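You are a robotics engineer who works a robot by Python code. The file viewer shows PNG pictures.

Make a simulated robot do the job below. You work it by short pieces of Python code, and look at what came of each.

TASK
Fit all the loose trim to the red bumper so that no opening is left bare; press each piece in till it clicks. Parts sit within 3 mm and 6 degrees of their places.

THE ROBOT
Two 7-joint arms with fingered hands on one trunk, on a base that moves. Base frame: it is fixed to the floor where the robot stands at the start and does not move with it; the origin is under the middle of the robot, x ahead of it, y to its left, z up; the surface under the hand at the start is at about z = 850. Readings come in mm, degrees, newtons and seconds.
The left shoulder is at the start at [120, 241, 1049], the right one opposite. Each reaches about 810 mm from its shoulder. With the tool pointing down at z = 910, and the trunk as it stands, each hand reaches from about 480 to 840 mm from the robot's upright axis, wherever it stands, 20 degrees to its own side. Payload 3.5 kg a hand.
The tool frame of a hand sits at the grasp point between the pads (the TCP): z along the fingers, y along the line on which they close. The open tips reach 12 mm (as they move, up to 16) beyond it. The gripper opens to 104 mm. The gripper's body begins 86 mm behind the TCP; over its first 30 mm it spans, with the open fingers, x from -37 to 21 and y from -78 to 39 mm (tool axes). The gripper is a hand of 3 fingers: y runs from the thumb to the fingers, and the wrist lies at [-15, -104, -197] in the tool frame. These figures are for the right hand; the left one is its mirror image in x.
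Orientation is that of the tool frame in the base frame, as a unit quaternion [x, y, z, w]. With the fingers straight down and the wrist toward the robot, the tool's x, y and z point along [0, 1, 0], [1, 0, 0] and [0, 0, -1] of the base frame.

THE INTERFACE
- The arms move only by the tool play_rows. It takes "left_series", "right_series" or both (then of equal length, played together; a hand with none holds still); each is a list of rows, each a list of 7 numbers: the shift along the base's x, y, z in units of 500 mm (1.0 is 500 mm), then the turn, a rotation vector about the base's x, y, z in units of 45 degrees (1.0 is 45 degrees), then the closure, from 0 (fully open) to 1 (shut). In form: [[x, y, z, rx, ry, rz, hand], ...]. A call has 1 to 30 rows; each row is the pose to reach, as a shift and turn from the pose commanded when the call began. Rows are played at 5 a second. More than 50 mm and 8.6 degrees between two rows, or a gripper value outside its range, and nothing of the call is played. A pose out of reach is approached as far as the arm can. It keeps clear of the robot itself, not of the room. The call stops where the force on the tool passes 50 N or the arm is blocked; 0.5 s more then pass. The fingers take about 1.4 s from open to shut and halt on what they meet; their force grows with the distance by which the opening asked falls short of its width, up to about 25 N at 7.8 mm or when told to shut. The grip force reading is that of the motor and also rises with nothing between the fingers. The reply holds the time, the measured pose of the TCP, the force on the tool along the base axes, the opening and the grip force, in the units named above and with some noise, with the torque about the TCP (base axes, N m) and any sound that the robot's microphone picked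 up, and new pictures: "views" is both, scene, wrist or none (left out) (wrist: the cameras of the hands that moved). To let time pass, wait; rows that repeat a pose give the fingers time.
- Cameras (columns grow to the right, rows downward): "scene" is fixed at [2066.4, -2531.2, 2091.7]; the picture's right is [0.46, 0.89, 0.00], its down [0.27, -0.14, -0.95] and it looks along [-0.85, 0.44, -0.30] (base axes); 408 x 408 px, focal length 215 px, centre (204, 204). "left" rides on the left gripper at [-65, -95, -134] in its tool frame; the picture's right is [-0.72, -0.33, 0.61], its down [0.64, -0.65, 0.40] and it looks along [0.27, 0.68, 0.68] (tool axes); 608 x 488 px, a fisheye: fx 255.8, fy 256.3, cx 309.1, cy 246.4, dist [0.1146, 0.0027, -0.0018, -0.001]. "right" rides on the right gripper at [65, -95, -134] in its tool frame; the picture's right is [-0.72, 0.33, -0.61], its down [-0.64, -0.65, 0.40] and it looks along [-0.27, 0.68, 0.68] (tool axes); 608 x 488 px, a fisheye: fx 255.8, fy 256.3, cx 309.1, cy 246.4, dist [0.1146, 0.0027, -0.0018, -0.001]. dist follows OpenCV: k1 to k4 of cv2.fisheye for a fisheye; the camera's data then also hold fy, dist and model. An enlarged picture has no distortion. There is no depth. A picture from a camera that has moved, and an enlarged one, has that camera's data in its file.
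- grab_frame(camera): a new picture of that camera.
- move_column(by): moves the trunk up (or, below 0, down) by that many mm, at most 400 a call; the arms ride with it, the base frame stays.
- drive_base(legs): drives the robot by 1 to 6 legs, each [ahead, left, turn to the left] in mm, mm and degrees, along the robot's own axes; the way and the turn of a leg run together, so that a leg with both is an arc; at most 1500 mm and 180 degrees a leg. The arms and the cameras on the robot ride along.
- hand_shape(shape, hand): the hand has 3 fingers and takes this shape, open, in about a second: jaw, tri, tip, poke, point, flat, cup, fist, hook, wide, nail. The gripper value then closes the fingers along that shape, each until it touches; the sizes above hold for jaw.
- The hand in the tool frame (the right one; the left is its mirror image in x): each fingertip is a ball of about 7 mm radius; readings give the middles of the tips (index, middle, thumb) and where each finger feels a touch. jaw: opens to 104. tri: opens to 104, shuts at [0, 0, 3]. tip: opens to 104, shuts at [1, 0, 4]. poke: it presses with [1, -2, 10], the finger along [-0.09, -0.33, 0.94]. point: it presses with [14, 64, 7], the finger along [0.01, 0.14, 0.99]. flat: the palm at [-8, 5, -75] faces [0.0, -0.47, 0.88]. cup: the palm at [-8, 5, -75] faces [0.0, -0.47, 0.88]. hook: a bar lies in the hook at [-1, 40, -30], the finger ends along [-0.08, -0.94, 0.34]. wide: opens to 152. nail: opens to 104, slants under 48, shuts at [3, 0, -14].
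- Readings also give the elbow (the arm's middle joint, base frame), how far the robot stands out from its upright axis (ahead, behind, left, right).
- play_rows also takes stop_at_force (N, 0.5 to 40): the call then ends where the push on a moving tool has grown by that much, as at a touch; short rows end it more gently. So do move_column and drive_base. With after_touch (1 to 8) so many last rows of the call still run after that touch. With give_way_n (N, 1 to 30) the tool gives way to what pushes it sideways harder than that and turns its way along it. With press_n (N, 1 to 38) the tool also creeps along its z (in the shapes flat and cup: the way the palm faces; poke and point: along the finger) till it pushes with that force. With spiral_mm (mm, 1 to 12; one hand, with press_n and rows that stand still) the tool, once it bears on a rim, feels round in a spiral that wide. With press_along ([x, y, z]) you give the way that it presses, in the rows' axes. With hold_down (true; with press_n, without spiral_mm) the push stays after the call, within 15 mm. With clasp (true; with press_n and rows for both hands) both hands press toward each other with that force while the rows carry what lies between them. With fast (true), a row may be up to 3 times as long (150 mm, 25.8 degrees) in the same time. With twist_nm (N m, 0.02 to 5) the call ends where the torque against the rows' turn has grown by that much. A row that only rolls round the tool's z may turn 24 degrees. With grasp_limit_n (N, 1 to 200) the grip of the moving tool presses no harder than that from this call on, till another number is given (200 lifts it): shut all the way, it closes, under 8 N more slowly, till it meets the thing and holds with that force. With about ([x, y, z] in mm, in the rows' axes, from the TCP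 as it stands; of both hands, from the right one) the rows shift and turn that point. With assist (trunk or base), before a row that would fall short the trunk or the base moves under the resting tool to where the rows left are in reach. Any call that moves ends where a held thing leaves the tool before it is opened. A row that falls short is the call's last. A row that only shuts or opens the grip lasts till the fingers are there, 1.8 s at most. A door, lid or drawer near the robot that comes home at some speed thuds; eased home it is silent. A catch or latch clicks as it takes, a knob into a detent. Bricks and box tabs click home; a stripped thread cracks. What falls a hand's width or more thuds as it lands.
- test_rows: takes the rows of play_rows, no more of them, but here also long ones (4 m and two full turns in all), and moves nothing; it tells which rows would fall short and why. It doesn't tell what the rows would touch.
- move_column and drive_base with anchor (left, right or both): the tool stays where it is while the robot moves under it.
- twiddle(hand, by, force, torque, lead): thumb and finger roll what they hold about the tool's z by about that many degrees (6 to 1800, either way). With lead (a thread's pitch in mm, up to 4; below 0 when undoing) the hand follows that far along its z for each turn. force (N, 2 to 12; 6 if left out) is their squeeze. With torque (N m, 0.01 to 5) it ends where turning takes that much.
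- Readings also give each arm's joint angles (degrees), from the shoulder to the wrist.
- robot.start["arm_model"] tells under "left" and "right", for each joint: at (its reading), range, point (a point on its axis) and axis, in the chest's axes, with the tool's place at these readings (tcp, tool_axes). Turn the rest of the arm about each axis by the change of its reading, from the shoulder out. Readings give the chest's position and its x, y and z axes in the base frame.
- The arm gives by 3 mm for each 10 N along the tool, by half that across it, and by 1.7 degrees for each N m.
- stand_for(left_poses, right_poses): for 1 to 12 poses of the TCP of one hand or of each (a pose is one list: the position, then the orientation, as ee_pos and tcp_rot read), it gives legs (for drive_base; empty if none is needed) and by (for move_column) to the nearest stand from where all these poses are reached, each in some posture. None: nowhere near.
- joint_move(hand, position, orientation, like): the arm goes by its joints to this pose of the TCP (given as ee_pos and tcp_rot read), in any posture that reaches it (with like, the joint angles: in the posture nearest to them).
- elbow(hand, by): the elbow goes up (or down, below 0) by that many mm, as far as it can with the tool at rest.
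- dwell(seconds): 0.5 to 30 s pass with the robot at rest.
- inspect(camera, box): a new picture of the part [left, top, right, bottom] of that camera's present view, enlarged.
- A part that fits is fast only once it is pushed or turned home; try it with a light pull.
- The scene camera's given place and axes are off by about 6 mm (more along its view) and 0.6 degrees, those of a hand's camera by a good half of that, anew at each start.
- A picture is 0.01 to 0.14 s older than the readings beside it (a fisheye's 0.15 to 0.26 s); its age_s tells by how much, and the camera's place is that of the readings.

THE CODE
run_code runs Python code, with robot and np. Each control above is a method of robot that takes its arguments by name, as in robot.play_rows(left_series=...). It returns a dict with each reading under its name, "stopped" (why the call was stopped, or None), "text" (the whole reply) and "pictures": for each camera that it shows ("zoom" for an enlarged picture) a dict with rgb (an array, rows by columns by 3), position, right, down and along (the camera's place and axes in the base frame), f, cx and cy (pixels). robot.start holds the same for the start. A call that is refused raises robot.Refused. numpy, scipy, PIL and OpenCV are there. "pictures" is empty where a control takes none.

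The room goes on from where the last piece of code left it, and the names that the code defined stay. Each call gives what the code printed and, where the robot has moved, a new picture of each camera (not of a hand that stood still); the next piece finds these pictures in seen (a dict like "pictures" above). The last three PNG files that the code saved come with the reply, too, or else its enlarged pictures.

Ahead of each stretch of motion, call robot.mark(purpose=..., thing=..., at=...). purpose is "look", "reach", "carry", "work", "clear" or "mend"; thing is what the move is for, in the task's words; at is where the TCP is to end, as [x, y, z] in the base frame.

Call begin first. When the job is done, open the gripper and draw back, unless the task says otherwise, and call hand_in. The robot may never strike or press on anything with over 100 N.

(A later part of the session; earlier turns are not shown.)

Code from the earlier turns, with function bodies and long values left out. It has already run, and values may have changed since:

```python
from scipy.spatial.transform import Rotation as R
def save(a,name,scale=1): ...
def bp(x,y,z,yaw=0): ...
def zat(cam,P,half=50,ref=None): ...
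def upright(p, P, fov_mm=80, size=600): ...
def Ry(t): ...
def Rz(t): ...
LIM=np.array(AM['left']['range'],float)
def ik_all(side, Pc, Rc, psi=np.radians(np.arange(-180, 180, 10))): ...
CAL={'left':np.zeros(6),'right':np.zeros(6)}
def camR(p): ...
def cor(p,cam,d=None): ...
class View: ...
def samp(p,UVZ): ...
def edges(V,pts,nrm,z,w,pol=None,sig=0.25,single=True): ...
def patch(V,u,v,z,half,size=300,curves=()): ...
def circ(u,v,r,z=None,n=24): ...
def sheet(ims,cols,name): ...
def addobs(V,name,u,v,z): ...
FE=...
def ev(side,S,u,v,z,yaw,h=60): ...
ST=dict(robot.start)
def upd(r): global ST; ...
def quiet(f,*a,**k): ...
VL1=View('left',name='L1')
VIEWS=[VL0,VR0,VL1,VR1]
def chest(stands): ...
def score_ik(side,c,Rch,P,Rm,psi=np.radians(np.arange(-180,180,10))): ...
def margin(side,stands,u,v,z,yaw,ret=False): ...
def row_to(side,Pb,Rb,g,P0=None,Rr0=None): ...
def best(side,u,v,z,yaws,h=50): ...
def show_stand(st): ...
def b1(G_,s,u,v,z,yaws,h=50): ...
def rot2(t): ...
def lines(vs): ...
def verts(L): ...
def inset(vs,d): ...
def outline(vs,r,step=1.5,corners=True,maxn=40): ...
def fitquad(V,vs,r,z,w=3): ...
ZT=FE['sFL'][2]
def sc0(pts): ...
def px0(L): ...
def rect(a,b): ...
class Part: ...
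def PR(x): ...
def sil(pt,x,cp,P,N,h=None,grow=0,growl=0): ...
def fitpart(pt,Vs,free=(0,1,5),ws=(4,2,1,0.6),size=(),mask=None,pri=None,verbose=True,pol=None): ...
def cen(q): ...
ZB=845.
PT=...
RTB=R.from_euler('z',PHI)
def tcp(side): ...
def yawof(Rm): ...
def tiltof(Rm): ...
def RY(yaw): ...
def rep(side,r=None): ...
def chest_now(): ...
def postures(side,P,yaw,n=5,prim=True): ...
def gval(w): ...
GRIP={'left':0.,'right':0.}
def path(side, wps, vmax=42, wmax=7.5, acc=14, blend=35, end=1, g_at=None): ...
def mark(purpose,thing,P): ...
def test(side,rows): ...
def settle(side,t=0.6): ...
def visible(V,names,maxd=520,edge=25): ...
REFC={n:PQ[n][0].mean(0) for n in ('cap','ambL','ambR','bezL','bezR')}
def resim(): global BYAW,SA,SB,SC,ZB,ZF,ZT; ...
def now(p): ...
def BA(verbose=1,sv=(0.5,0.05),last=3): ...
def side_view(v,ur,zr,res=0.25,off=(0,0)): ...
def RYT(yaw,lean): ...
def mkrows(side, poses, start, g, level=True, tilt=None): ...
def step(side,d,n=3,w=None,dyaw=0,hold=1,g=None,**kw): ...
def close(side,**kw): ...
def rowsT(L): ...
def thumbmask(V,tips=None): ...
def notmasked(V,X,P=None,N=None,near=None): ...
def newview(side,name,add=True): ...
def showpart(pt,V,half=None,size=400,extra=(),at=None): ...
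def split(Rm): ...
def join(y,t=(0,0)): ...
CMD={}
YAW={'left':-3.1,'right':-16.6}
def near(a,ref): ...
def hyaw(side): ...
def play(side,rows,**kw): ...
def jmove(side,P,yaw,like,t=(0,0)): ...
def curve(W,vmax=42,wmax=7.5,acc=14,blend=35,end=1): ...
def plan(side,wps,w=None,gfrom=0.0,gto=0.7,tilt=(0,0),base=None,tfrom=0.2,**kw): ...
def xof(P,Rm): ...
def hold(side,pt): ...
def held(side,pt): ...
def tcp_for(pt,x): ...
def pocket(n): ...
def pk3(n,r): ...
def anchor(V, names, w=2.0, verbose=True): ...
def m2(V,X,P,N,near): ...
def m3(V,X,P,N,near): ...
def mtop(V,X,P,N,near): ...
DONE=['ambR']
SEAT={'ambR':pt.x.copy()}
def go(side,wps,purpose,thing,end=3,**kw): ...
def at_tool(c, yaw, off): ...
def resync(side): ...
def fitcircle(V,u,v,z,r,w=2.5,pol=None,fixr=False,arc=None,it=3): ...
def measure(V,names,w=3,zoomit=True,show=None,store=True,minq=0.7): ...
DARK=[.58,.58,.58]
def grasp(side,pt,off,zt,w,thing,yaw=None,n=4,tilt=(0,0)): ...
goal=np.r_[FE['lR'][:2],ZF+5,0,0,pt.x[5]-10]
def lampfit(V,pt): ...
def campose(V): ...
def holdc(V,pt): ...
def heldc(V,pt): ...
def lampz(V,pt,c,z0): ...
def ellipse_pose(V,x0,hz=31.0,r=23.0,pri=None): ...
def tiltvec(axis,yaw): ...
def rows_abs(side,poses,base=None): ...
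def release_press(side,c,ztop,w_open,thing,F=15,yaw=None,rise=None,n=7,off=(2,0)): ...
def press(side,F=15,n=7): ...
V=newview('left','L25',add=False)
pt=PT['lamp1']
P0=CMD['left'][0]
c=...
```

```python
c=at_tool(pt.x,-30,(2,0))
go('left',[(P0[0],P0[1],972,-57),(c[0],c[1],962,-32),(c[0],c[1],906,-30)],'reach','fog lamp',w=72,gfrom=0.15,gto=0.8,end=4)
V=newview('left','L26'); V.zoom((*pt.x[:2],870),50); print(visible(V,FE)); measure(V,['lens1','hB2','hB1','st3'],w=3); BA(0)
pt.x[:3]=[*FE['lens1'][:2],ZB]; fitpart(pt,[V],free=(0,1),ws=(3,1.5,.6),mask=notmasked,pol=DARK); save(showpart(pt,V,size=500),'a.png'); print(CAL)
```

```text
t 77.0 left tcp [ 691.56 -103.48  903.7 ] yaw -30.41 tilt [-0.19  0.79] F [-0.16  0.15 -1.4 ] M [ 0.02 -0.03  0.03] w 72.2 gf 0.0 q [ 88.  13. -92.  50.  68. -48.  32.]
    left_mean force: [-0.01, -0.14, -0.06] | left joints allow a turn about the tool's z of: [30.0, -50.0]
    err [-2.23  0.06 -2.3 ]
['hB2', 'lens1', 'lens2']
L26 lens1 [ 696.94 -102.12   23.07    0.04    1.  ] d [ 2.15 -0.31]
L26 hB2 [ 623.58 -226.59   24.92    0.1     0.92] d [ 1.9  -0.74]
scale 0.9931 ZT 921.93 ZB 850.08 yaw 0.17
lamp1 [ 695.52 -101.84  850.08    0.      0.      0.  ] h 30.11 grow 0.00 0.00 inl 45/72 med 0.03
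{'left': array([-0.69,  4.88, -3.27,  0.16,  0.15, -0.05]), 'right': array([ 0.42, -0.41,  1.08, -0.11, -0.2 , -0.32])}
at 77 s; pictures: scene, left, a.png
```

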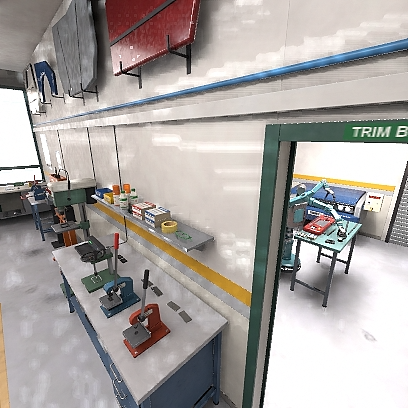

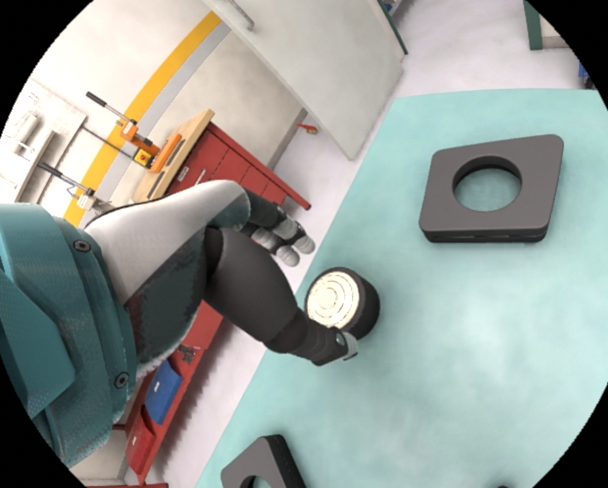

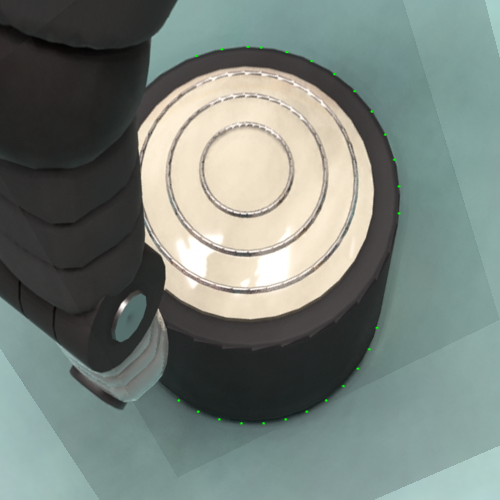

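```python
ALLV=[X for X in VIEWS if hasattr(X,'tcp')]
def camtool(side):
    Vs=[X for X in ALLV if X.cam==side and X.obs]; ps=[];rs=[]
    for X in Vs:
        P,Rm=X.tcp; c,Rc=campose(X); ps.append(Rm.inv().apply(c-P)); rs.append(Rm.inv()*Rc)
    return np.mean(ps,0),R.concatenate(rs).mean()
def tcpc(V):
    p,r=camtool(V.cam); c,Rc=campose(V); Rm=Rc*r.inv(); return c-Rm.apply(p),Rm
_nv=newview
def newview(side,name,add=True):
    V=_nv(side,name,add); ALLV.append(V); return V
def grasp(V,pt,off,dz,w,thing,yaw=None,n=4,pre=None,c=None):
    side=V.cam; P,Rm=tcpc(V); y=near(yawof(Rm),YAW[side]); yaw=y if yaw is None else yaw; c=at_tool(pt.x if c is None else c,yaw,off); zt=pt.x[2]+pt.h+dz; d=np.r_[c,zt]-P
    w0=104*(1-GRIP[side]); L=[]
    for i in range(n):
        k=(1-np.cos(np.pi*(i+1)/n))/2; kl=min(1,k*2.2); L.append((d[0]*kl,d[1]*kl,d[2]*k,(yaw-y)*kl,w0))
    e=L[-1][:4]; L+=[(*e,w0),(*e,w+7),(*e,w),(*e,w),(*e,w),(*e,w),(*e,w)]
    mark('reach',thing,np.r_[c,zt]); print('   move',d); r=play(side,rowsT(L)); print('   tips',ST[side+'_fingertips']); return r
print(camtool('left')[0],tcpc(V)[0],V.tcp[0])
grasp(V,pt,(2,0),-1.8,46,'fog lamp')
V=newview('left','L27',add=False); anchor(V,['hB2']); V.zoom((*pt.x[:2],870),50)
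fitpart(pt,[V],free=(0,1,2),ws=(3,1.5,.6),mask=notmasked,pol=DARK); save(showpart(pt,V,size=500),'a.png'); holdc(V,pt); print(tcpc(V)[0])
```

```text
[ -61.97  -99.35 -135.15] [ 693.57 -104.26  904.3 ] [ 691.56 -103.48  903.7 ]
   move [  0.94   0.69 -25.9 ]
t 80.6 left tcp [ 695.33 -101.69  879.2 ] yaw -30.41 tilt [-0.19  0.79] F [ 0.26 -0.18  0.4 ] M [-0.02 -0.02  0.01] w 49.0 gf 8.9 q [ 86.  12. -94.  46.  69. -44.  30.]
    left_mean force: [0.2, 0.02, -0.02] | left_touch: [[-5.8, 27.0, 3.4], [9.4, 24.3, 3.9], [0.5, -28.1, 3.3]] | left joints allow a turn about the tool's z of: [20.0, -50.0]
    err [ 0.6   1.16 -0.9 ]
   tips [[-5.8, 31.3, 4.1], [10.6, 29.6, 3.8], [-0.1, -33.9, 2.3]]
anchor ['hB2'] dv [-1.24 -1.68  0.31  0.02 -0.02 -0.02] max res 0.3
lamp1 [ 696.06 -101.96  850.19    0.      0.      0.  ] h 30.11 grow 0.00 0.00 inl 39/72 med 0.05
in hand [ 0.41  1.07 29.  ] yaw 30.41
[ 695.93 -100.96  879.33]
at 81 s; pictures: scene, left, a.png
```

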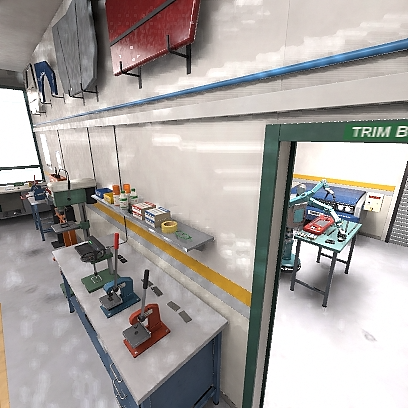

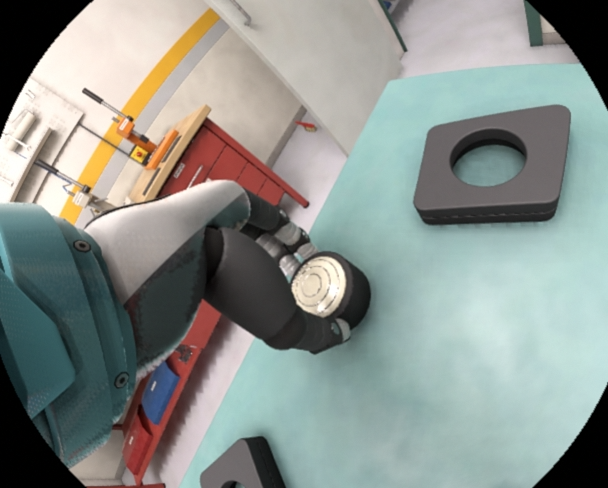

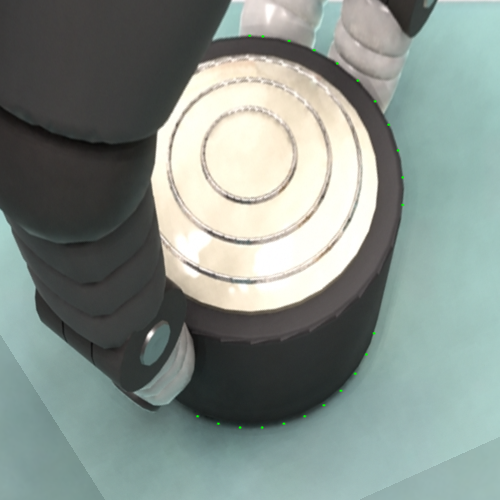

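```python
def holdc(V,pt):
    P,Rm=campose(V); pt.relc=(Rm.inv().apply(pt.x[:3]-P),Rm.inv()*R.from_matrix(PR(pt.x))); P,Rm=tcpc(V)
    pt.rel=(Rm.inv().apply(pt.x[:3]-P),Rm.inv()*R.from_matrix(PR(pt.x))); print('in hand',pt.rel[0],'yaw %.2f'%near(pt.x[5]-yawof(Rm),0))
holdc(V,pt)
goal=np.r_[FE['lL'][:2],ZF+5,0,0,pt.x[5]-26.6]; Pg,Rg=tcp_for(pt,goal); yg,tg=split(Rg); print(Pg,yg,tg); P0=CMD['left'][0]
go('left',[(P0[0],P0[1],980,-30.4),(Pg[0],Pg[1],980,yg),(*Pg,yg)],'carry','fog lamp',tilt=tg,end=4)
V=newview('left','L28'); print(visible(V,FE,edge=5)); V.zoom((*goal[:2],ZT+5),60)
measure(V,[n for n in ['sNL','sFL','c0','c1','st1','st2','st3'] if n in visible(V,FE,edge=5)],w=3.5); BA()
print(heldc(V,pt)); lampfit(V,pt); print(pt.x,FE['lL']); save(showpart(pt,V,size=700,extra=[circ(*FE['lL'][:2],28.35,ZF,60)]),'a.png')
```

```text
in hand [-0.52  0.86 29.15] yaw 30.40
[354.6  470.23 944.08] -57.0010278508472 [-0.55  0.49]
t 85.9 left tcp [355.11 471.19 941.  ] yaw -56.95 tilt [0.47 1.57] F [-0.21 -0.35 -0.9 ] M [0.02 0.02 0.  ] w 48.4 gf 7.6 q [ 104.  129. -103.  104.  118.  -71.  -72.]
    left_mean force: [0.27, 0.42, -1.15] | left_touch: [[-6.1, 27.1, 3.8], [8.4, 25.1, 4.4], [-0.1, -28.3, 2.6]] | left joints allow a turn about the tool's z of: [140.0, -190.0]
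    err [ 0.52  0.96 -3.08]
['sFL', 'sNL', 'sNR', 'c0', 'c1', 'c2', 'lL', 'st3', 'st0', 'st1', 'st2']
L28 sNL [324.2  363.01   7.86   0.02   1.  ] d [-0.37 -0.18]
L28 sFL [433.2  408.87   6.84   0.44   0.3 ] d [0.72 3.32]
L28 c0 [279.99 396.96   3.86   0.     1.  ] d [-0.47 -0.08]
L28 c1 [280.46 263.9    3.83   0.     1.  ] d [-0.36 -0.14]
L28 st1 [618.36 540.26   3.85   0.02   1.  ] d [-0.53  0.1 ]
cal [-0.86  4.95 -3.37  0.15  0.14 -0.06] [ 0.37 -0.49  0.88 -0.09 -0.2  -0.33] sd [1.06 0.73 1.17 1.17 1.04 1.26]
  L15 [ 0.04  0.63 -0.02 -0.03 -0.02 -0.07] n 7 rms 0.03 []
  L26 [ 0.82  0.6  -0.44 -0.02  0.03  0.01] n 2 rms 0.01 []
  L28 [-0.1   0.06  0.13  0.01 -0.    0.01] n 4 rms 0.01 []
scale 0.9930 ZT 922.11 ZB 850.27 yaw 0.19
[354.49 471.01 913.54   0.33   0.82 -26.55]
lens [354.35 471.14  22.6    0.03   1.  ] shift [-0.58  0.31]
[353.91 471.32 913.54   0.33   0.82 -26.55] [354.0814629553349, 469.38602505496993, 910.2468540836367, 28.5]
at 86 s; pictures: scene, left, a.png
```

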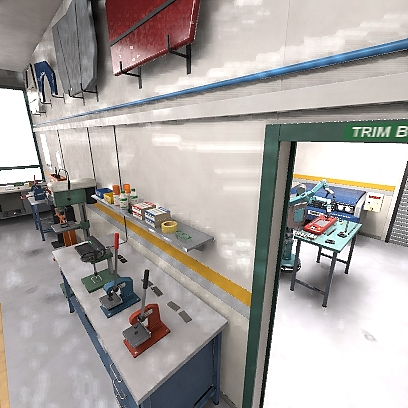

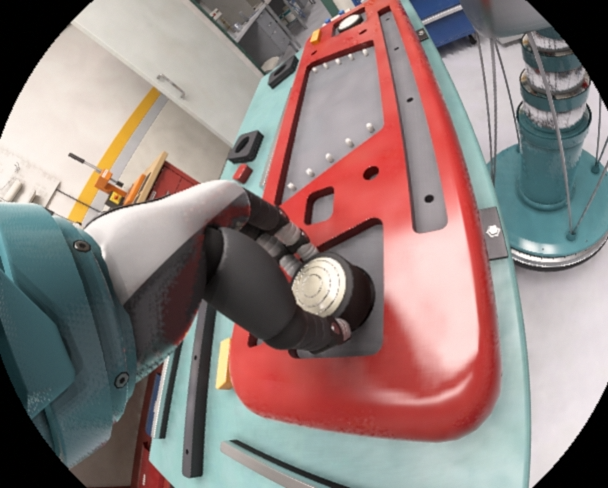

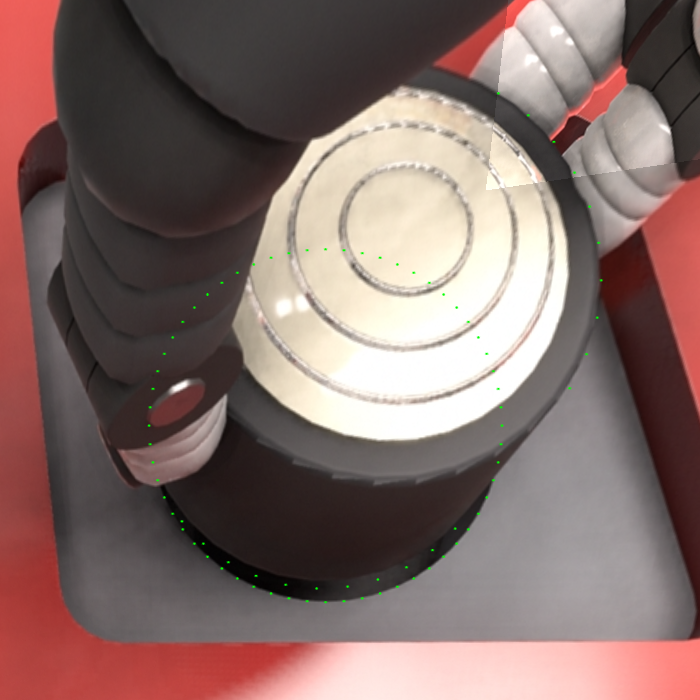

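```python
def lampfit(V,pt,r0=23.04):
    cp=V.pos()
    for k in range(2):
        top=pt.x[:3]+PR(pt.x)[:,2]*30.9; c=fitcircle(V,top[0],top[1],top[2],r0,w=2.5,pol=[-.58]*3); new=cp+(np.r_[c[:2],top[2]]-cp)*r0/c[2]; pt.x[:3]+=new-top
    print('lens fit',pt.x,np.round(c,2))
lampfit(V,pt); x1=pt.x.copy(); fitpart(pt,[V],free=(0,1,2),ws=(.6,.5),mask=notmasked); save(showpart(pt,V,size=700,extra=[circ(*FE['lL'][:2],28.35,ZF,60)]),'a.png'); print(FE['lL'],ZF,tcpc(V)[0])
```

```text
lens fit [355.88 470.37 910.98   0.33   0.82 -26.55] [356.39 470.16  23.05   0.05   0.98]
lamp1 [356.06 470.3  911.2    0.33   0.82 -26.55] h 30.11 grow 0.00 0.00 inl 33/72 med 0.08
[354.0814629553349, 469.38602505496993, 910.2468540836367, 28.5] 910.1141223678806 [355.15 471.57 942.34]
at 86 s; pictures: a.png
```

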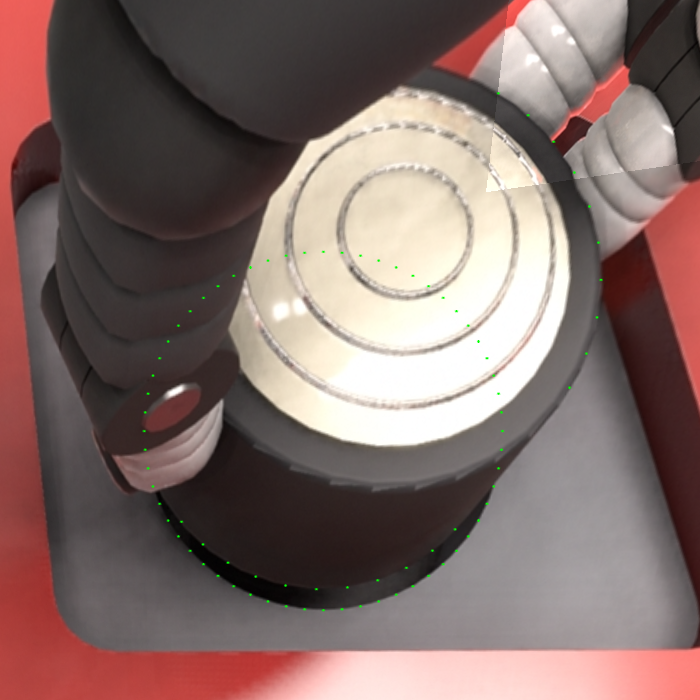

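```python
pt.x[:3]=[356.0,470.3,911.1]; holdc(V,pt); d=np.array(FE['lL'][:2])-pt.x[:2]; mark('carry','fog lamp',tcpc(V)[0]+[*d,-15])
step('left',(*d,0.3),n=1,hold=3)
V=newview('left','L29',add=False); anchor(V,['sNL','c0','c1']); V.zoom((*goal[:2],ZT+5),55); print(heldc(V,pt)); lampfit(V,pt); d=np.array(FE['lL'][:2])-pt.x[:2]; print(d)
if np.abs(d).max()<1.5:
    r=play('left',rowsT([(*d,0,0,46)]+[(*d,-z,0,46) for z in (2,5,9,13,16,16,16)]),stop_at_force=4)
    V=newview('left','L30',add=False); anchor(V,['sNL','c0','c1']); V.zoom((*goal[:2],ZT+5),55); print(heldc(V,pt)); pt.x=ellipse_pose(V,pt.x,pri=np.array(FE['lL'][:2]))
save(showpart(pt,V,size=700,extra=[circ(*FE['lL'][:2],28.35,ZF,60)]),'a.png')
```

```text
in hand [ 0.6   2.19 31.19] yaw 30.42
t 86.8 left tcp [352.87 469.98 941.8 ] yaw -56.95 tilt [0.47 1.57] F [-0.52  0.36 -0.8 ] M [-0.   -0.01  0.03] w 48.4 gf 8.2 q [ 104.  129. -103.  104.  118.  -71.  -72.]
    left_mean force: [0.02, 0.03, -0.85] | left_touch: [[-6.4, 27.5, 4.6], [9.2, 24.3, 3.7], [0.3, -27.4, 3.2]] | left joints allow a turn about the tool's z of: [140.0, -190.0]
    err [ 0.2   0.66 -2.58]
anchor ['sNL', 'c0', 'c1'] dv [ 0.15  0.48  0.22 -0.02  0.01  0.02] max res 0.4
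[353.83 469.51 910.56   0.28   0.77 -26.52]
lens fit [353.66 469.59 910.43   0.28   0.77 -26.52] [354.07 469.44  23.04   0.05   1.  ]
[ 0.42 -0.21]
t 88.6 left tcp [353.77 469.5  928.4 ] yaw -56.91 tilt [0.27 1.31] F [ 2.69 -1.12  0.1 ] M [-0.04  0.    0.01] w 48.6 gf 8.2 q [ 105.  129. -106.  104.  118.  -69.  -74.]
    left_mean force: [2.18, -1.7, -0.34] | left_touch: [[-6.2, 27.1, 4.4], [9.1, 26.5, 4.2], [0.2, -27.3, 2.7]] | left joints allow a turn about the tool's z of: [140.0, -50.0]
    err [0.68 0.39 0.02]
anchor ['sNL', 'c0', 'c1'] dv [-0.72 -0.13  0.4  -0.01 -0.02 -0.02] max res 0.5
[354.69 468.9  897.07   0.21   0.65 -26.58]
[354.15 469.51 898.71   0.28  -0.05   0.  ] med 0.0339139042340193 40
at 89 s; pictures: scene, left, a.png
```

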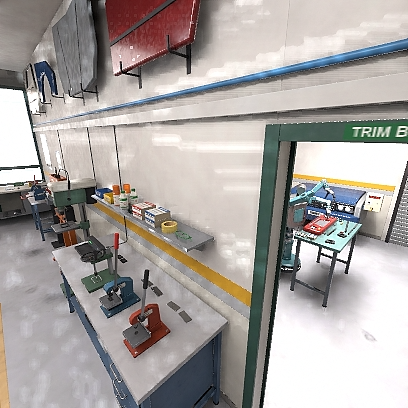

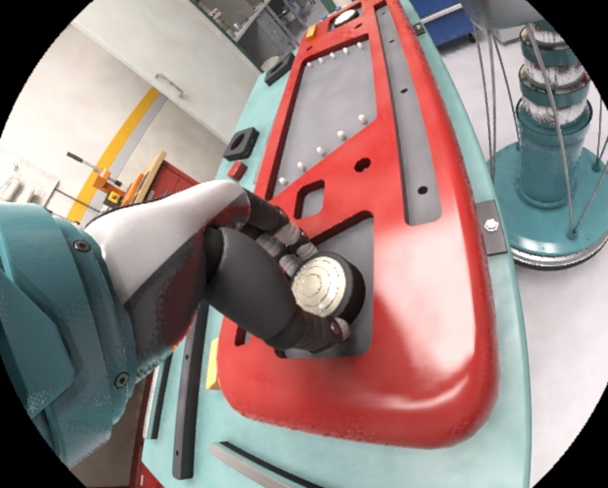

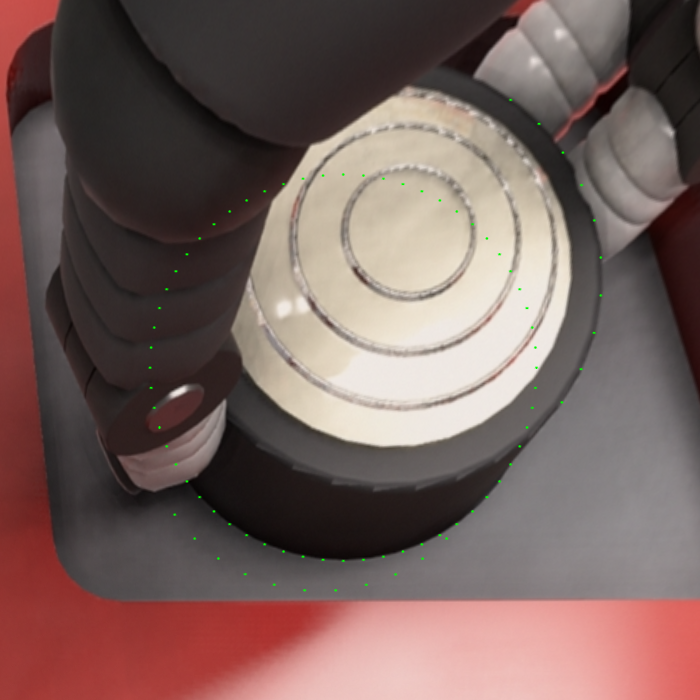

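```python
r=release_press('left',FE['lL'][:2],934,54,'fog lamp',n=8)
V=newview('left','L31',add=False); anchor(V,['sNL','c0','c1']); V.zoom((*goal[:2],ZT),55); pt.x=ellipse_pose(V,np.r_[FE['lL'][:2],891,0,0,0],pri=np.array(FE['lL'][:2])); save(showpart(pt,V,size=500),'a.png')
```

```text
t 92.5 left tcp [352.23 469.23 947.  ] yaw -56.95 tilt [0.27 0.5 ] F [-0.02 -0.41  0.2 ] M [-0.04  0.01 -0.02] w 0.1 gf 25.2 q [ 104.  130. -102.  105.  119.  -70.  -72.]
    left joints allow a turn about the tool's z of: [140.0, -190.0]
    err [-0.17  0.93 -1.5 ]
t 94.3 left tcp [353.78 466.37 939.2 ] yaw -56.91 tilt [0.1  0.13] F [-0.03 -1.14 15.2 ] M [-0.06  0.01  0.01] w 0.1 gf 25.2 q [ 104.  130. -104.  105.  119.  -69.  -74.]
    left_mean force: [0.14, -0.74, 10.07] | left_touch: [[-2.3, 2.0, 7.8], -, -] | left joints allow a turn about the tool's z of: [140.0, -50.0] | heard: snap
    err [ 1.38 -1.93 -9.3 ]
anchor ['sNL', 'c0', 'c1'] dv [-0.74  0.66 -0.1   0.01  0.    0.02] max res 0.6
[354.05 469.26 890.14   0.05   0.05   0.  ] med 0.020588787352377125 48
at 94 s; pictures: scene, left, a.png
```

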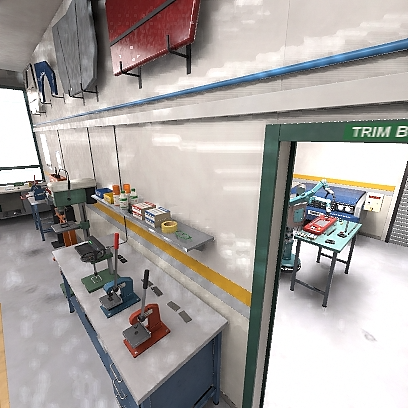

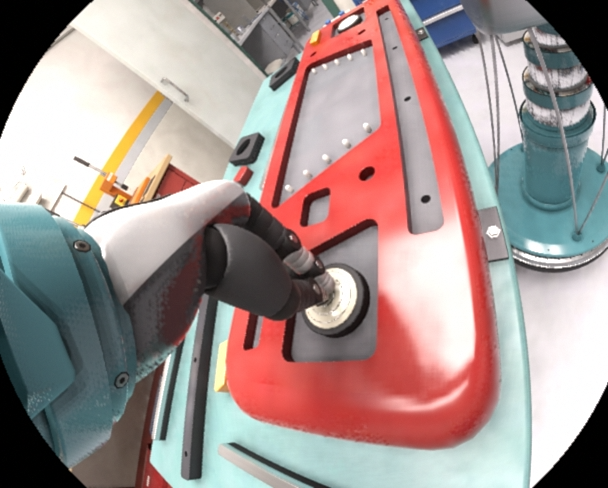

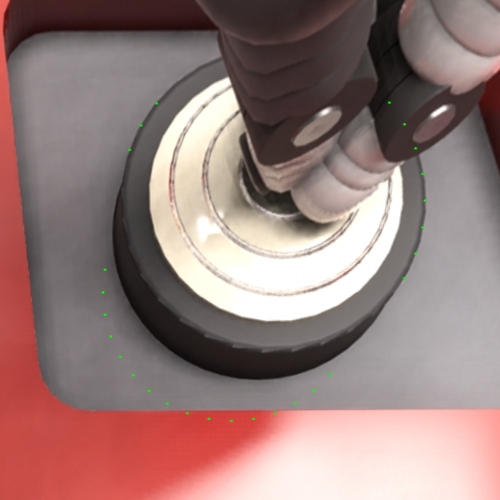

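```python
DONE.append('lampL'); SEAT['lampL']=pt.x.copy()
pt=PT['ambL']; pt.x[:3]=[*now((550.36,538.7)),ZB]; print(pt.x,now(REFC['ambL']))
def testseq(side,seq):
    P0,R_0=CMD[side]; y0=near(split(R_0)[0],YAW[side]); rows=[]
    for p in seq:
        rv=np.degrees((RY(p[3])*R_0.inv()).as_rotvec()); dy=p[3]-y0
        if abs(dy)>170 and rv[2]*dy<0: rv=rv*(1-360/np.linalg.norm(rv))
        rows.append([float(b) for b in np.r_[RTB.apply(np.array(p[:3])-P0)/500,RTB.apply(rv)/45,0.5]])
    return test(side,rows)
P0=CMD['left'][0]; a=pt.x[:2]; b=now(REFC['ambL'])
base=[(*P0[:2],970,-57),(*a,965,7),(*a,868,7),(*a,970,7)]
print(testseq('left',base))
print(testseq('left',base+[(*(a+b)/2,975,-85),(*b,970,-175),(*b,928,-175)]))
print(testseq('left',base+[(*(a+b)/2,975,95),(*b,970,185),(*b,928,185)]))
for P,y in [((*a,868),7),((*b,930),-175),((*b,930),-90)]:
    m,q=postures('left',P,y,15,prim=False); print(P,y)
    for a_,b_ in zip(m,q):
        if a_>10: print('  ',round(a_),b_.round())
```

```text
[545.96 537.48 850.27   0.     0.   187.07] [432.07 481.72]
every row is in reach
every row is in reach
every row is in reach
(np.float64(545.9602363245233), np.float64(537.4847270874984), 868) 7
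   13 [ 121.   41.  134.   83.  -72.  -43. -118.]
   19 [ 112.   35.  128.   83.  -65.  -53. -113.]
   26 [ 102.   30.  121.   83.  -57.  -61. -107.]
   33 [  93.   25.  114.   83.  -49.  -70. -101.]
   38 [ 83.  22. 106.  83. -40. -77. -93.]
   26 [ 73.  20.  98.  83. -31. -83. -85.]
   15 [ 63.  19.  90.  83. -21. -87. -75.]
   15 [-14.  55.  38.  83.  59. -60.  -4.]
   27 [-25.  63.  36.  83.  66. -50.   2.]
   27 [-39.  71.  37.  83.  74. -41.   7.]
   16 [ 116.  102. -131.   83.   82.  -31.   11.]
   49 [ 64.  98. -91.  83.  92. -21.  12.]
   45 [ 11. 102. -50.  83. 109. -10.   5.]
   30 [ -29.  117.  -36.   83. -104.  -13. -121.]
   23 [ -40.  124.  -37.   83.  -89.  -23. -125.]
   15 [ -50.  132.  -41.   83.  -80.  -33. -122.]
(np.float64(432.0710364060184), np.float64(481.7191229570348), 930) -175
   21 [ 108.   18.  117.   76. -143.  -82.  124.]
   26 [ 100.   15.  108.   76. -131.  -89.  117.]
   19 [  91.   13.   98.   76. -120.  -96.  112.]
(np.float64(432.0710364060184), np.float64(481.7191229570348), 930) -90
   15 [ -28.   70.   45.   74.  108. -100.  -99.]
   16 [ -50.   75.   54.   74.  120.  -92. -103.]
   11 [ 139.   50.  131.   74. -144.  -78. -161.]
   12 [ 152.  110. -135.   74.  108. -100.  -99.]
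   21 [ 130.  105. -126.   74.  120.  -92. -103.]
   31 [  94.  101. -103.   74.  132.  -84. -108.]
   19 [  48.  101.  -70.   74.  145.  -78. -115.]
   11 [ -41.  130.  -49.   74. -144.  -78. -161.]
at 94 s; pictures: scene
```

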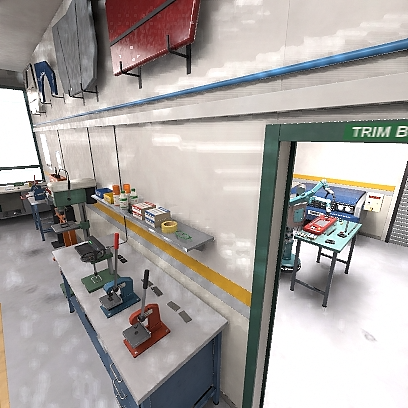

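```python
go('left',[(*P0[:2],972,-55),(*a,960,5),(*a,893,7)],'reach','amber reflector',w=38,gfrom=0.15,gto=0.7,end=4)
V=newview('left','L32'); V.zoom((*pt.x[:2],860),50); print(visible(V,FE)); anchor(V,[n for n in ['st0','st1','st2','st3'] if n in visible(V,FE)])
fitpart(pt,[V],ws=(4,2,1,.6),mask=notmasked); save(showpart(pt,V,size=500),'a.png'); print(tcpc(V)[0])
```

```text
t 97.8 left tcp [544.89 538.27 888.3 ] yaw 6.66 tilt [-0.22  0.26] F [-0.97 -0.44  0.  ] M [-0.01 -0.02  0.01] w 39.3 gf 0.1 q [  85.  101. -103.   85.   88.  -29.   11.]
    left_mean force: [-0.16, -0.21, -0.1] | left joints allow a turn about the tool's z of: [0.0, 0.0]
    err [-1.07  0.78 -4.7 ]
['st3', 'st0', 'st1', 'st2']
anchor ['st0', 'st1', 'st2', 'st3'] dv [-1.03 -0.59  0.98 -0.01 -0.02 -0.09] max res 0.6
ambL [546.22 537.69 850.27   0.     0.   188.31] h 21.65 grow 0.00 0.00 inl 40/122 med 0.19
[545.47 538.63 887.77]
at 98 s; pictures: scene, left, a.png
```

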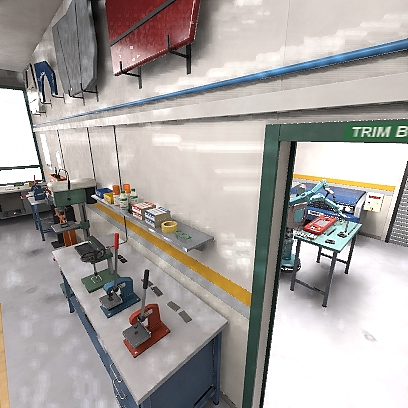

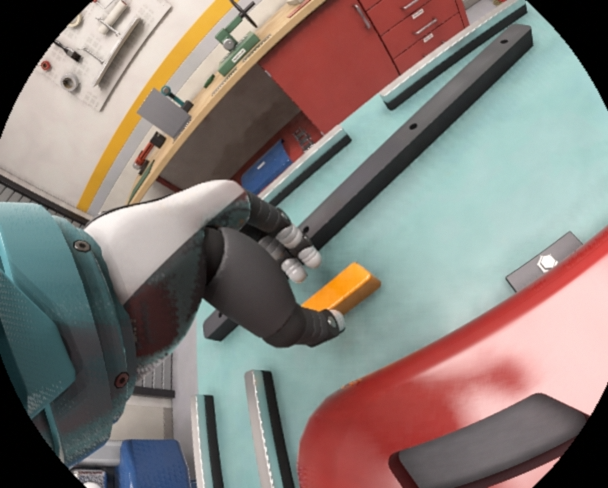

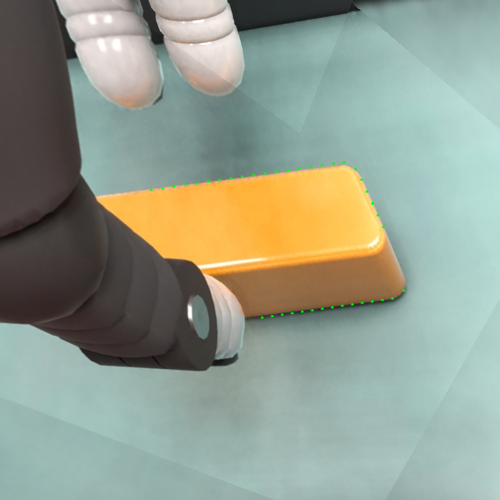

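```python
fitpart(pt,[V,VL1],ws=(1,.6,.5),size=('h','grow'),mask=notmasked); pt.h0=pt.h/SC; pt.vs0=pt.vs/SC
grasp(V,pt,(0,0),-3,13.5,'amber reflector',yaw=pt.x[5]-180+1,n=3)
V=newview('left','L33',add=False); anchor(V,['st0','st2','st3']); V.zoom((*pt.x[:2],860),45)
pt.x[5]-=3; fitpart(pt,[V],ws=(3,2,1,.6),mask=notmasked); save(showpart(pt,V,size=600),'a.png'); holdc(V,pt)
```

```text
ambL [545.91 537.44 850.27   0.     0.   187.19] h 21.77 grow 0.05 0.00 inl 154/244 med 0.04
   move [  0.44  -1.19 -18.74]
t 101.9 left tcp [546.1  538.84 869.8 ] yaw 8.31 tilt [-0.22  0.26] F [ 0.1  -0.03  0.6 ] M [-0.02 -0.04  0.04] w 16.4 gf 11.6 q [  83.  100. -105.   84.   85.  -25.   16.]
    left_mean force: [0.09, -0.22, 0.11] | left_touch: [[-4.5, 10.1, 2.8], [11.1, 10.1, 4.0], [-0.5, -9.5, 2.7]] | left joints allow a turn about the tool's z of: [0.0, 0.0]
    err [0.77 1.77 0.24]
   tips [[-5.0, 14.1, 3.8], [10.7, 15.2, 4.1], [-0.9, -14.7, 3.0]]
anchor ['st0', 'st2', 'st3'] dv [-1.5  -0.05  0.94 -0.   -0.07  0.1 ] max res 0.5
ambL [546.25 537.76 850.27   0.     0.   189.07] h 21.77 grow 0.00 0.00 inl 33/122 med 0.20
in hand [-0.32  0.44 19.5 ] yaw -179.33
at 102 s; pictures: scene, left, a.png
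```

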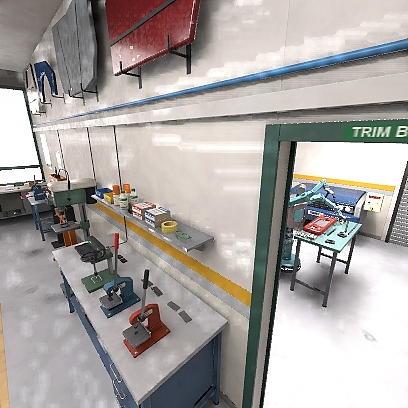

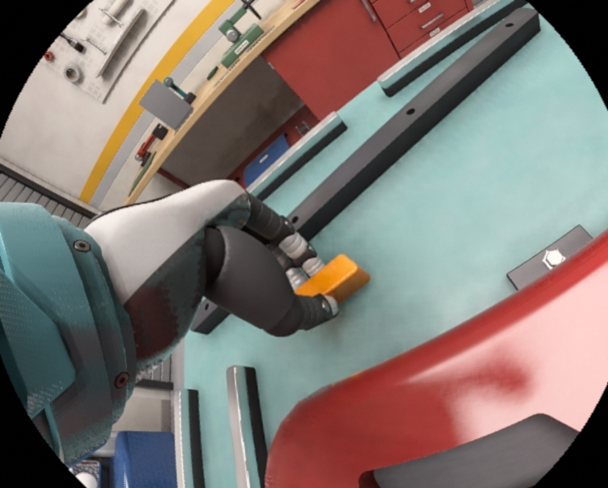

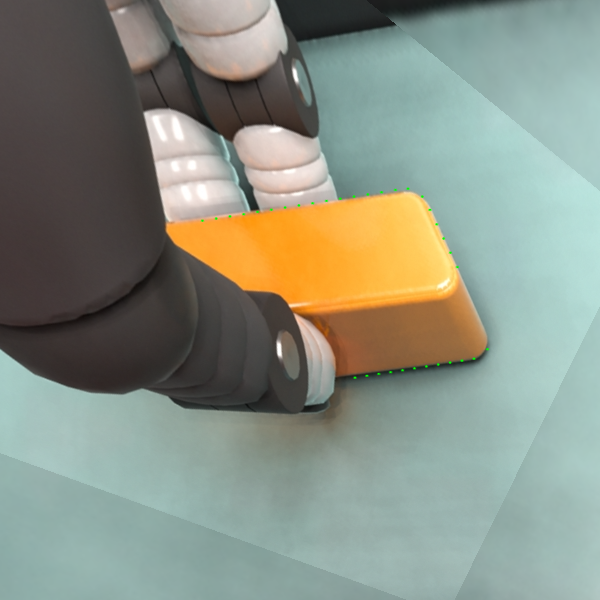

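```python
pt.x[5]=187.2; fitpart(pt,[V],ws=(1.5,1,.6),mask=lambda V,X,P,N,near:notmasked(V,X)&~near); holdc(V,pt)
goal=np.r_[now(REFC['ambL']),ZT+7,0,0,BYAW]; Pg,Rg=tcp_for(pt,goal); yg,tg=split(Rg); yg=near(yg,-180); print(Pg,yg,tg); P0=CMD['left'][0]
rows=plan('left',[(P0[0],P0[1],975,3),(Pg[0],Pg[1],975,yg+5),(*Pg,yg)],tilt=tg,end=0,wmax=8.2); print(len(rows))
for k in (len(rows),): print(test('left',rows[:30]))
```

```text
ambL [546.16 537.68 850.27   0.     0.   188.  ] h 21.77 grow 0.00 0.00 inl 32/122 med 0.04
in hand [-0.39  0.34 19.5 ] yaw 179.60
[432.3  481.24 948.61] -179.413983033832 [-0.26  0.33]
28
left hand would fall short: row 26 (row 26: joint 3, 6 at its end (1 is at the shoulder); short by 5.0 mm and 6.0 degrees; another posture of the arm reaches the last pose; with assist the robot looks for a place from which the rows are in reach)
at 102 s; pictures: scene
```

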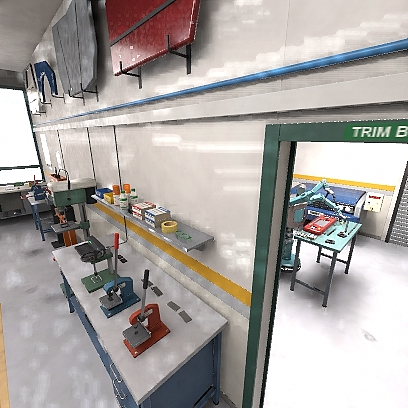

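```python
opts={}
for nm,yy,zz in [('ccw',yg+360,975),('ccw low',yg+360,962),('cw low',yg,960)]:
    s=np.sign(yy); rows=plan('left',[(P0[0],P0[1],zz,8.3+5*s),(Pg[0],Pg[1],zz,yy-5*s),(*Pg,yy),(Pg[0],Pg[1],930,yy)],tilt=tg,end=0,wmax=8.4); print(nm,len(rows),test('left',rows[:30]))
def ik_full(side,P,Rm,n=5):
    c,Rc=chest_now(); Pc=(Rc[0].T@(np.array(P,float)-c[0]))[None]; q,E,W,d=ik_all(side,Pc,(Rc[0].T@Rm.as_matrix())[None],np.radians(np.arange(-180,180,n))); q=q[0]
    qf=q.copy(); qf[:,4]=(q[:,4]+360)%360-180; qf[:,5]*=-1; qf[:,6]=(q[:,6]+360)%360-180; q=np.vstack([q,qf]); E=np.vstack([E[0],E[0]])
    m=np.minimum(q-LIM[:,0],LIM[:,1]-q).min(1); Ew=c[0]+(E*[1,1 if side=='left' else -1,1])@Rc[0].T
    return m,q,Ew
m,q,E=ik_full('left',Pg,join(yg,tg),10)
for a_,b_,e_ in zip(m,q,E):
    if a_>0: print(round(a_),b_.round(),e_.round())
```

```text
ccw 26 every row is in reach
ccw low 25 every row is in reach
cw low 27 every row is in reach
1 [ 123.   22.  128.   80. -163.  -74.  133.] [ 413.  267. 1300.]
10 [ 117.   18.  122.   80. -154.  -77.  126.] [ 422.  248. 1280.]
19 [ 112.   15.  115.   80. -145.  -80.  120.] [ 429.  232. 1257.]
27 [ 106.   13.  109.   80. -137.  -84.  115.] [ 434.  220. 1231.]
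26 [ 100.   11.  103.   80. -129.  -89.  110.] [ 435.  212. 1204.]
20 [  93.   10.   96.   80. -122.  -95.  106.] [ 434.  207. 1176.]
14 [  87.   10.   89.   80. -115. -101.  103.] [ 431.  207. 1147.]
8 [  81.   10.   82.   80. -108. -107.  101.] [ 424.  211. 1119.]
2 [  74.   12.   76.   80. -101. -113.   99.] [ 416.  219. 1093.]
2 [ -30.   98.   19.   80.  106. -109. -170.] [ 267.  482. 1224.]
0 [-31. 128. -20.  80. 142. -82. 172.] [ 328.  407. 1324.]
6 [-34. 134. -25.  80. 151. -78. 166.] [ 344.  384. 1332.]
4 [-38. 140. -31.  80. 160. -75. 160.] [ 359.  360. 1335.]
14 [128.  26. 133.  80.   8.  73. -41.] [ 402.  288. 1315.]
19 [123.  22. 128.  80.  17.  74. -47.] [ 413.  267. 1300.]
25 [117.  18. 122.  80.  26.  77. -54.] [ 422.  248. 1280.]
32 [112.  15. 115.  80.  35.  80. -60.] [ 429.  232. 1257.]
31 [106.  13. 109.  80.  43.  84. -65.] [ 434.  220. 1231.]
26 [100.  11. 103.  80.  51.  89. -70.] [ 435.  212. 1204.]
20 [ 93.  10.  96.  80.  58.  95. -74.] [ 434.  207. 1176.]
14 [ 87.  10.  89.  80.  65. 101. -77.] [ 431.  207. 1147.]
8 [ 81.  10.  82.  80.  72. 107. -79.] [ 424.  211. 1119.]
2 [ 74.  12.  76.  80.  79. 113. -81.] [ 416.  219. 1093.]
3 [137.  35. 144.  80. -11.  73. -27.] [ 374.  335. 1334.]
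8 [133.  30. 139.  80.  -2.  72. -34.] [ 389.  311. 1327.]
6 [-30.  98.  19.  80. -74. 109.  10.] [ 267.  482. 1224.]
12 [-23. 104.   4.  80. -67. 103.   8.] [ 276.  474. 1250.]
18 [-23. 110.  -4.  80. -61.  97.   5.] [ 287.  462. 1274.]
24 [-25. 116. -10.  80. -53.  91.   1.] [ 299.  446. 1294.]
25 [-27. 122. -15.  80. -46.  86.  -3.] [ 313.  428. 1311.]
19 [-31. 128. -20.  80. -38.  82.  -8.] [ 328.  407. 1324.]
13 [-34. 134. -25.  80. -29.  78. -14.] [ 344.  384. 1332.]
7 [-38. 140. -31.  80. -20.  75. -20.] [ 359.  360. 1335.]
2 [-43. 145. -36.  80. -11.  73. -27.] [ 374.  335. 1334.]
at 102 s; pictures: scene
```

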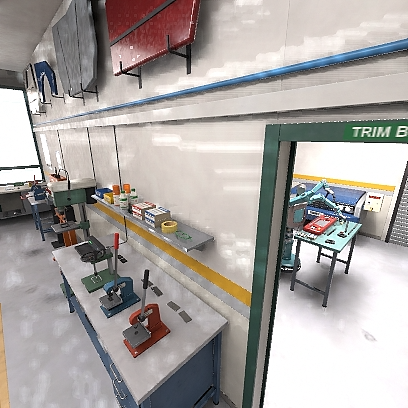

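```python
yy=yg+360
go('left',[(P0[0],P0[1],972,13),(Pg[0],Pg[1],972,yy-5),(*(Pg+[0,0,1]),yy)],'carry','amber reflector',tilt=tg,end=3,wmax=8.3)
settle('left',0.5)
V=newview('left','L34'); print(visible(V,FE,edge=5)); V.zoom((*goal[:2],ZT+10),55)
measure(V,[n for n in ['sNL','sFL','c0','c1','sNR'] if n in visible(V,FE,edge=5,maxd=600)],w=3.5); BA()
print(heldc(V,pt),now(REFC['ambL'])); save(showpart(pt,V,size=700,extra=[pk3('ambL',4.5)]),'a.png')
```

```text
t 109.4 left tcp [430.96 485.83 949.4 ] yaw -179.61 tilt [ 0.44 -0.39] F [0.5  0.27 0.7 ] M [0.02 0.03 0.05] w 16.4 gf 9.6 q [-30. 128. -21.  80. 141. -82. 172.]
    left_mean force: [-0.25, -0.02, -0.1] | left_touch: [[-6.2, 10.1, 4.6], [11.1, 10.0, 4.1], [-1.4, -10.0, 3.5]] | left joints allow a turn about the tool's z of: [340.0, -10.0]
    err [-1.34  4.59 -0.21]
t 110.0 left tcp [431.02 485.7  949.4 ] yaw -179.61 tilt [ 0.44 -0.39] F [ 0.04 -0.22 -1.  ] M [0. 0. 0.] w 16.4 gf 9.5 q [-30. 128. -21.  80. 141. -82. 172.]
    left_mean force: [0.45, -0.06, -0.66] | left_touch: [[-6.3, 9.3, 3.5], [11.7, 10.1, 3.9], [-0.4, -10.5, 3.8]]
['sFL', 'sNL', 'c0', 'c1', 'c2', 'lL']
L34 sFL [432.81 405.67   7.85   0.02   1.  ] d [ 0.48 -0.02]
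cal [-0.96  4.66 -3.07  0.12  0.15 -0.09] [ 0.43 -0.65  1.26 -0.09 -0.21 -0.36] sd [1.03 0.69 1.13 1.16 1.01 1.23]
  L28 [0.03 0.03 0.06 0.02 0.   0.02] n 4 rms 0.02 []
  L32 [-0.64 -0.4   0.65 -0.01 -0.03 -0.07] n 4 rms 0.03 []
  L34 [-0.19 -0.06 -0.01  0.   -0.01  0.  ] n 1 rms 0.01 []
scale 0.9930 ZT 922.05 ZB 850.21 yaw 0.22
[432.11 486.48 931.2    0.16  -0.01   0.15] [432.04 481.45]
at 110 s; pictures: scene, left, a.png
```

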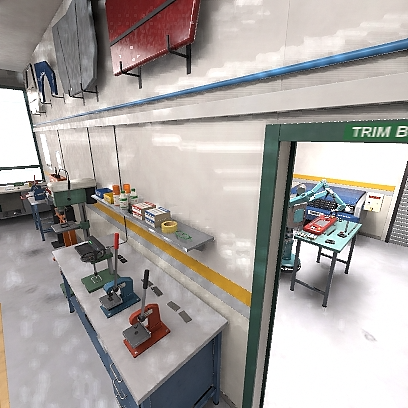

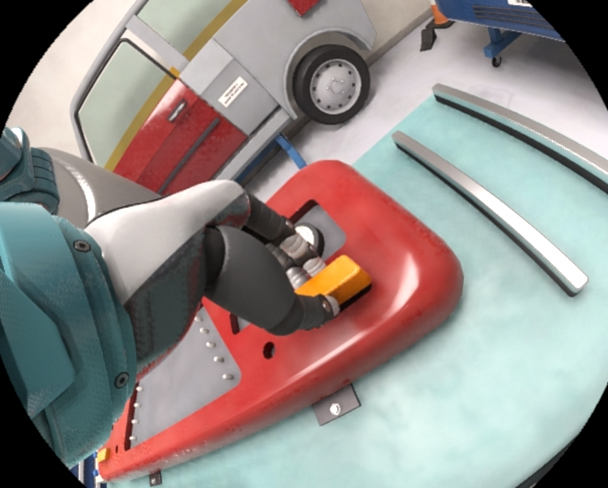

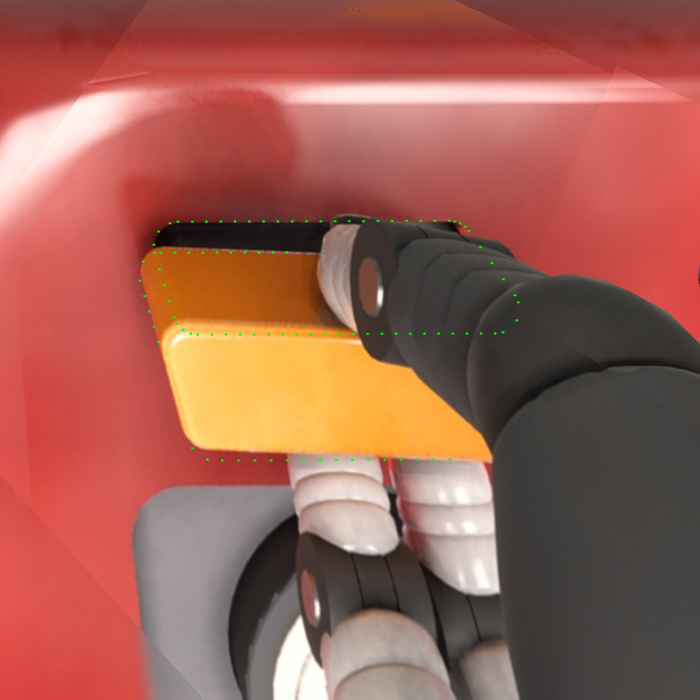

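```python
x0=pt.x.copy()
for free,pri in (((0,1,5),None),((0,1,3,5),None),((0,1,2,3,4,5),{2:1.5,3:3,4:3})):
    pt.x=x0.copy(); pt.x[5]-=2; fitpart(pt,[V],free=free,ws=(2,1,.6,.5),mask=notmasked,pri=pri)
save(showpart(pt,V,size=700,extra=[pk3('ambL',4.5)]),'a.png'); print(ST['left_fingertips'],tcpc(V)[0])
print(test('left',rowsT([(0,-5,-6,2,13.5),(0,-5,-16,2,13.5),(0,-5,5,2,13.5)])))
W=View('right',name='R6'); W.own=False; p=W.zoom((432,483,935),60); print(p is None)
save(side_view(483,(370,500),(890,990),res=0.15,off=(-14,-15)),'b.png')
```

```text
ambL [432.39 486.53 931.2    0.16  -0.01  -1.4 ] h 21.77 grow 0.00 0.00 inl 37/122 med 0.13
ambL [432.45 484.82 931.2   -5.72  -0.01   2.04] h 21.77 grow 0.00 0.00 inl 51/122 med 0.07
ambL [431.38 486.26 930.36  -0.99   2.08  -1.54] h 21.77 grow 0.00 0.00 inl 63/122 med 0.04
[[-5.4, 13.7, 3.9], [10.5, 16.3, 4.0], [-0.9, -14.7, 3.0]] [432.46 485.89 950.7 ]
every row is in reach
True
at 110 s; pictures: scene, a.png, b.png
```

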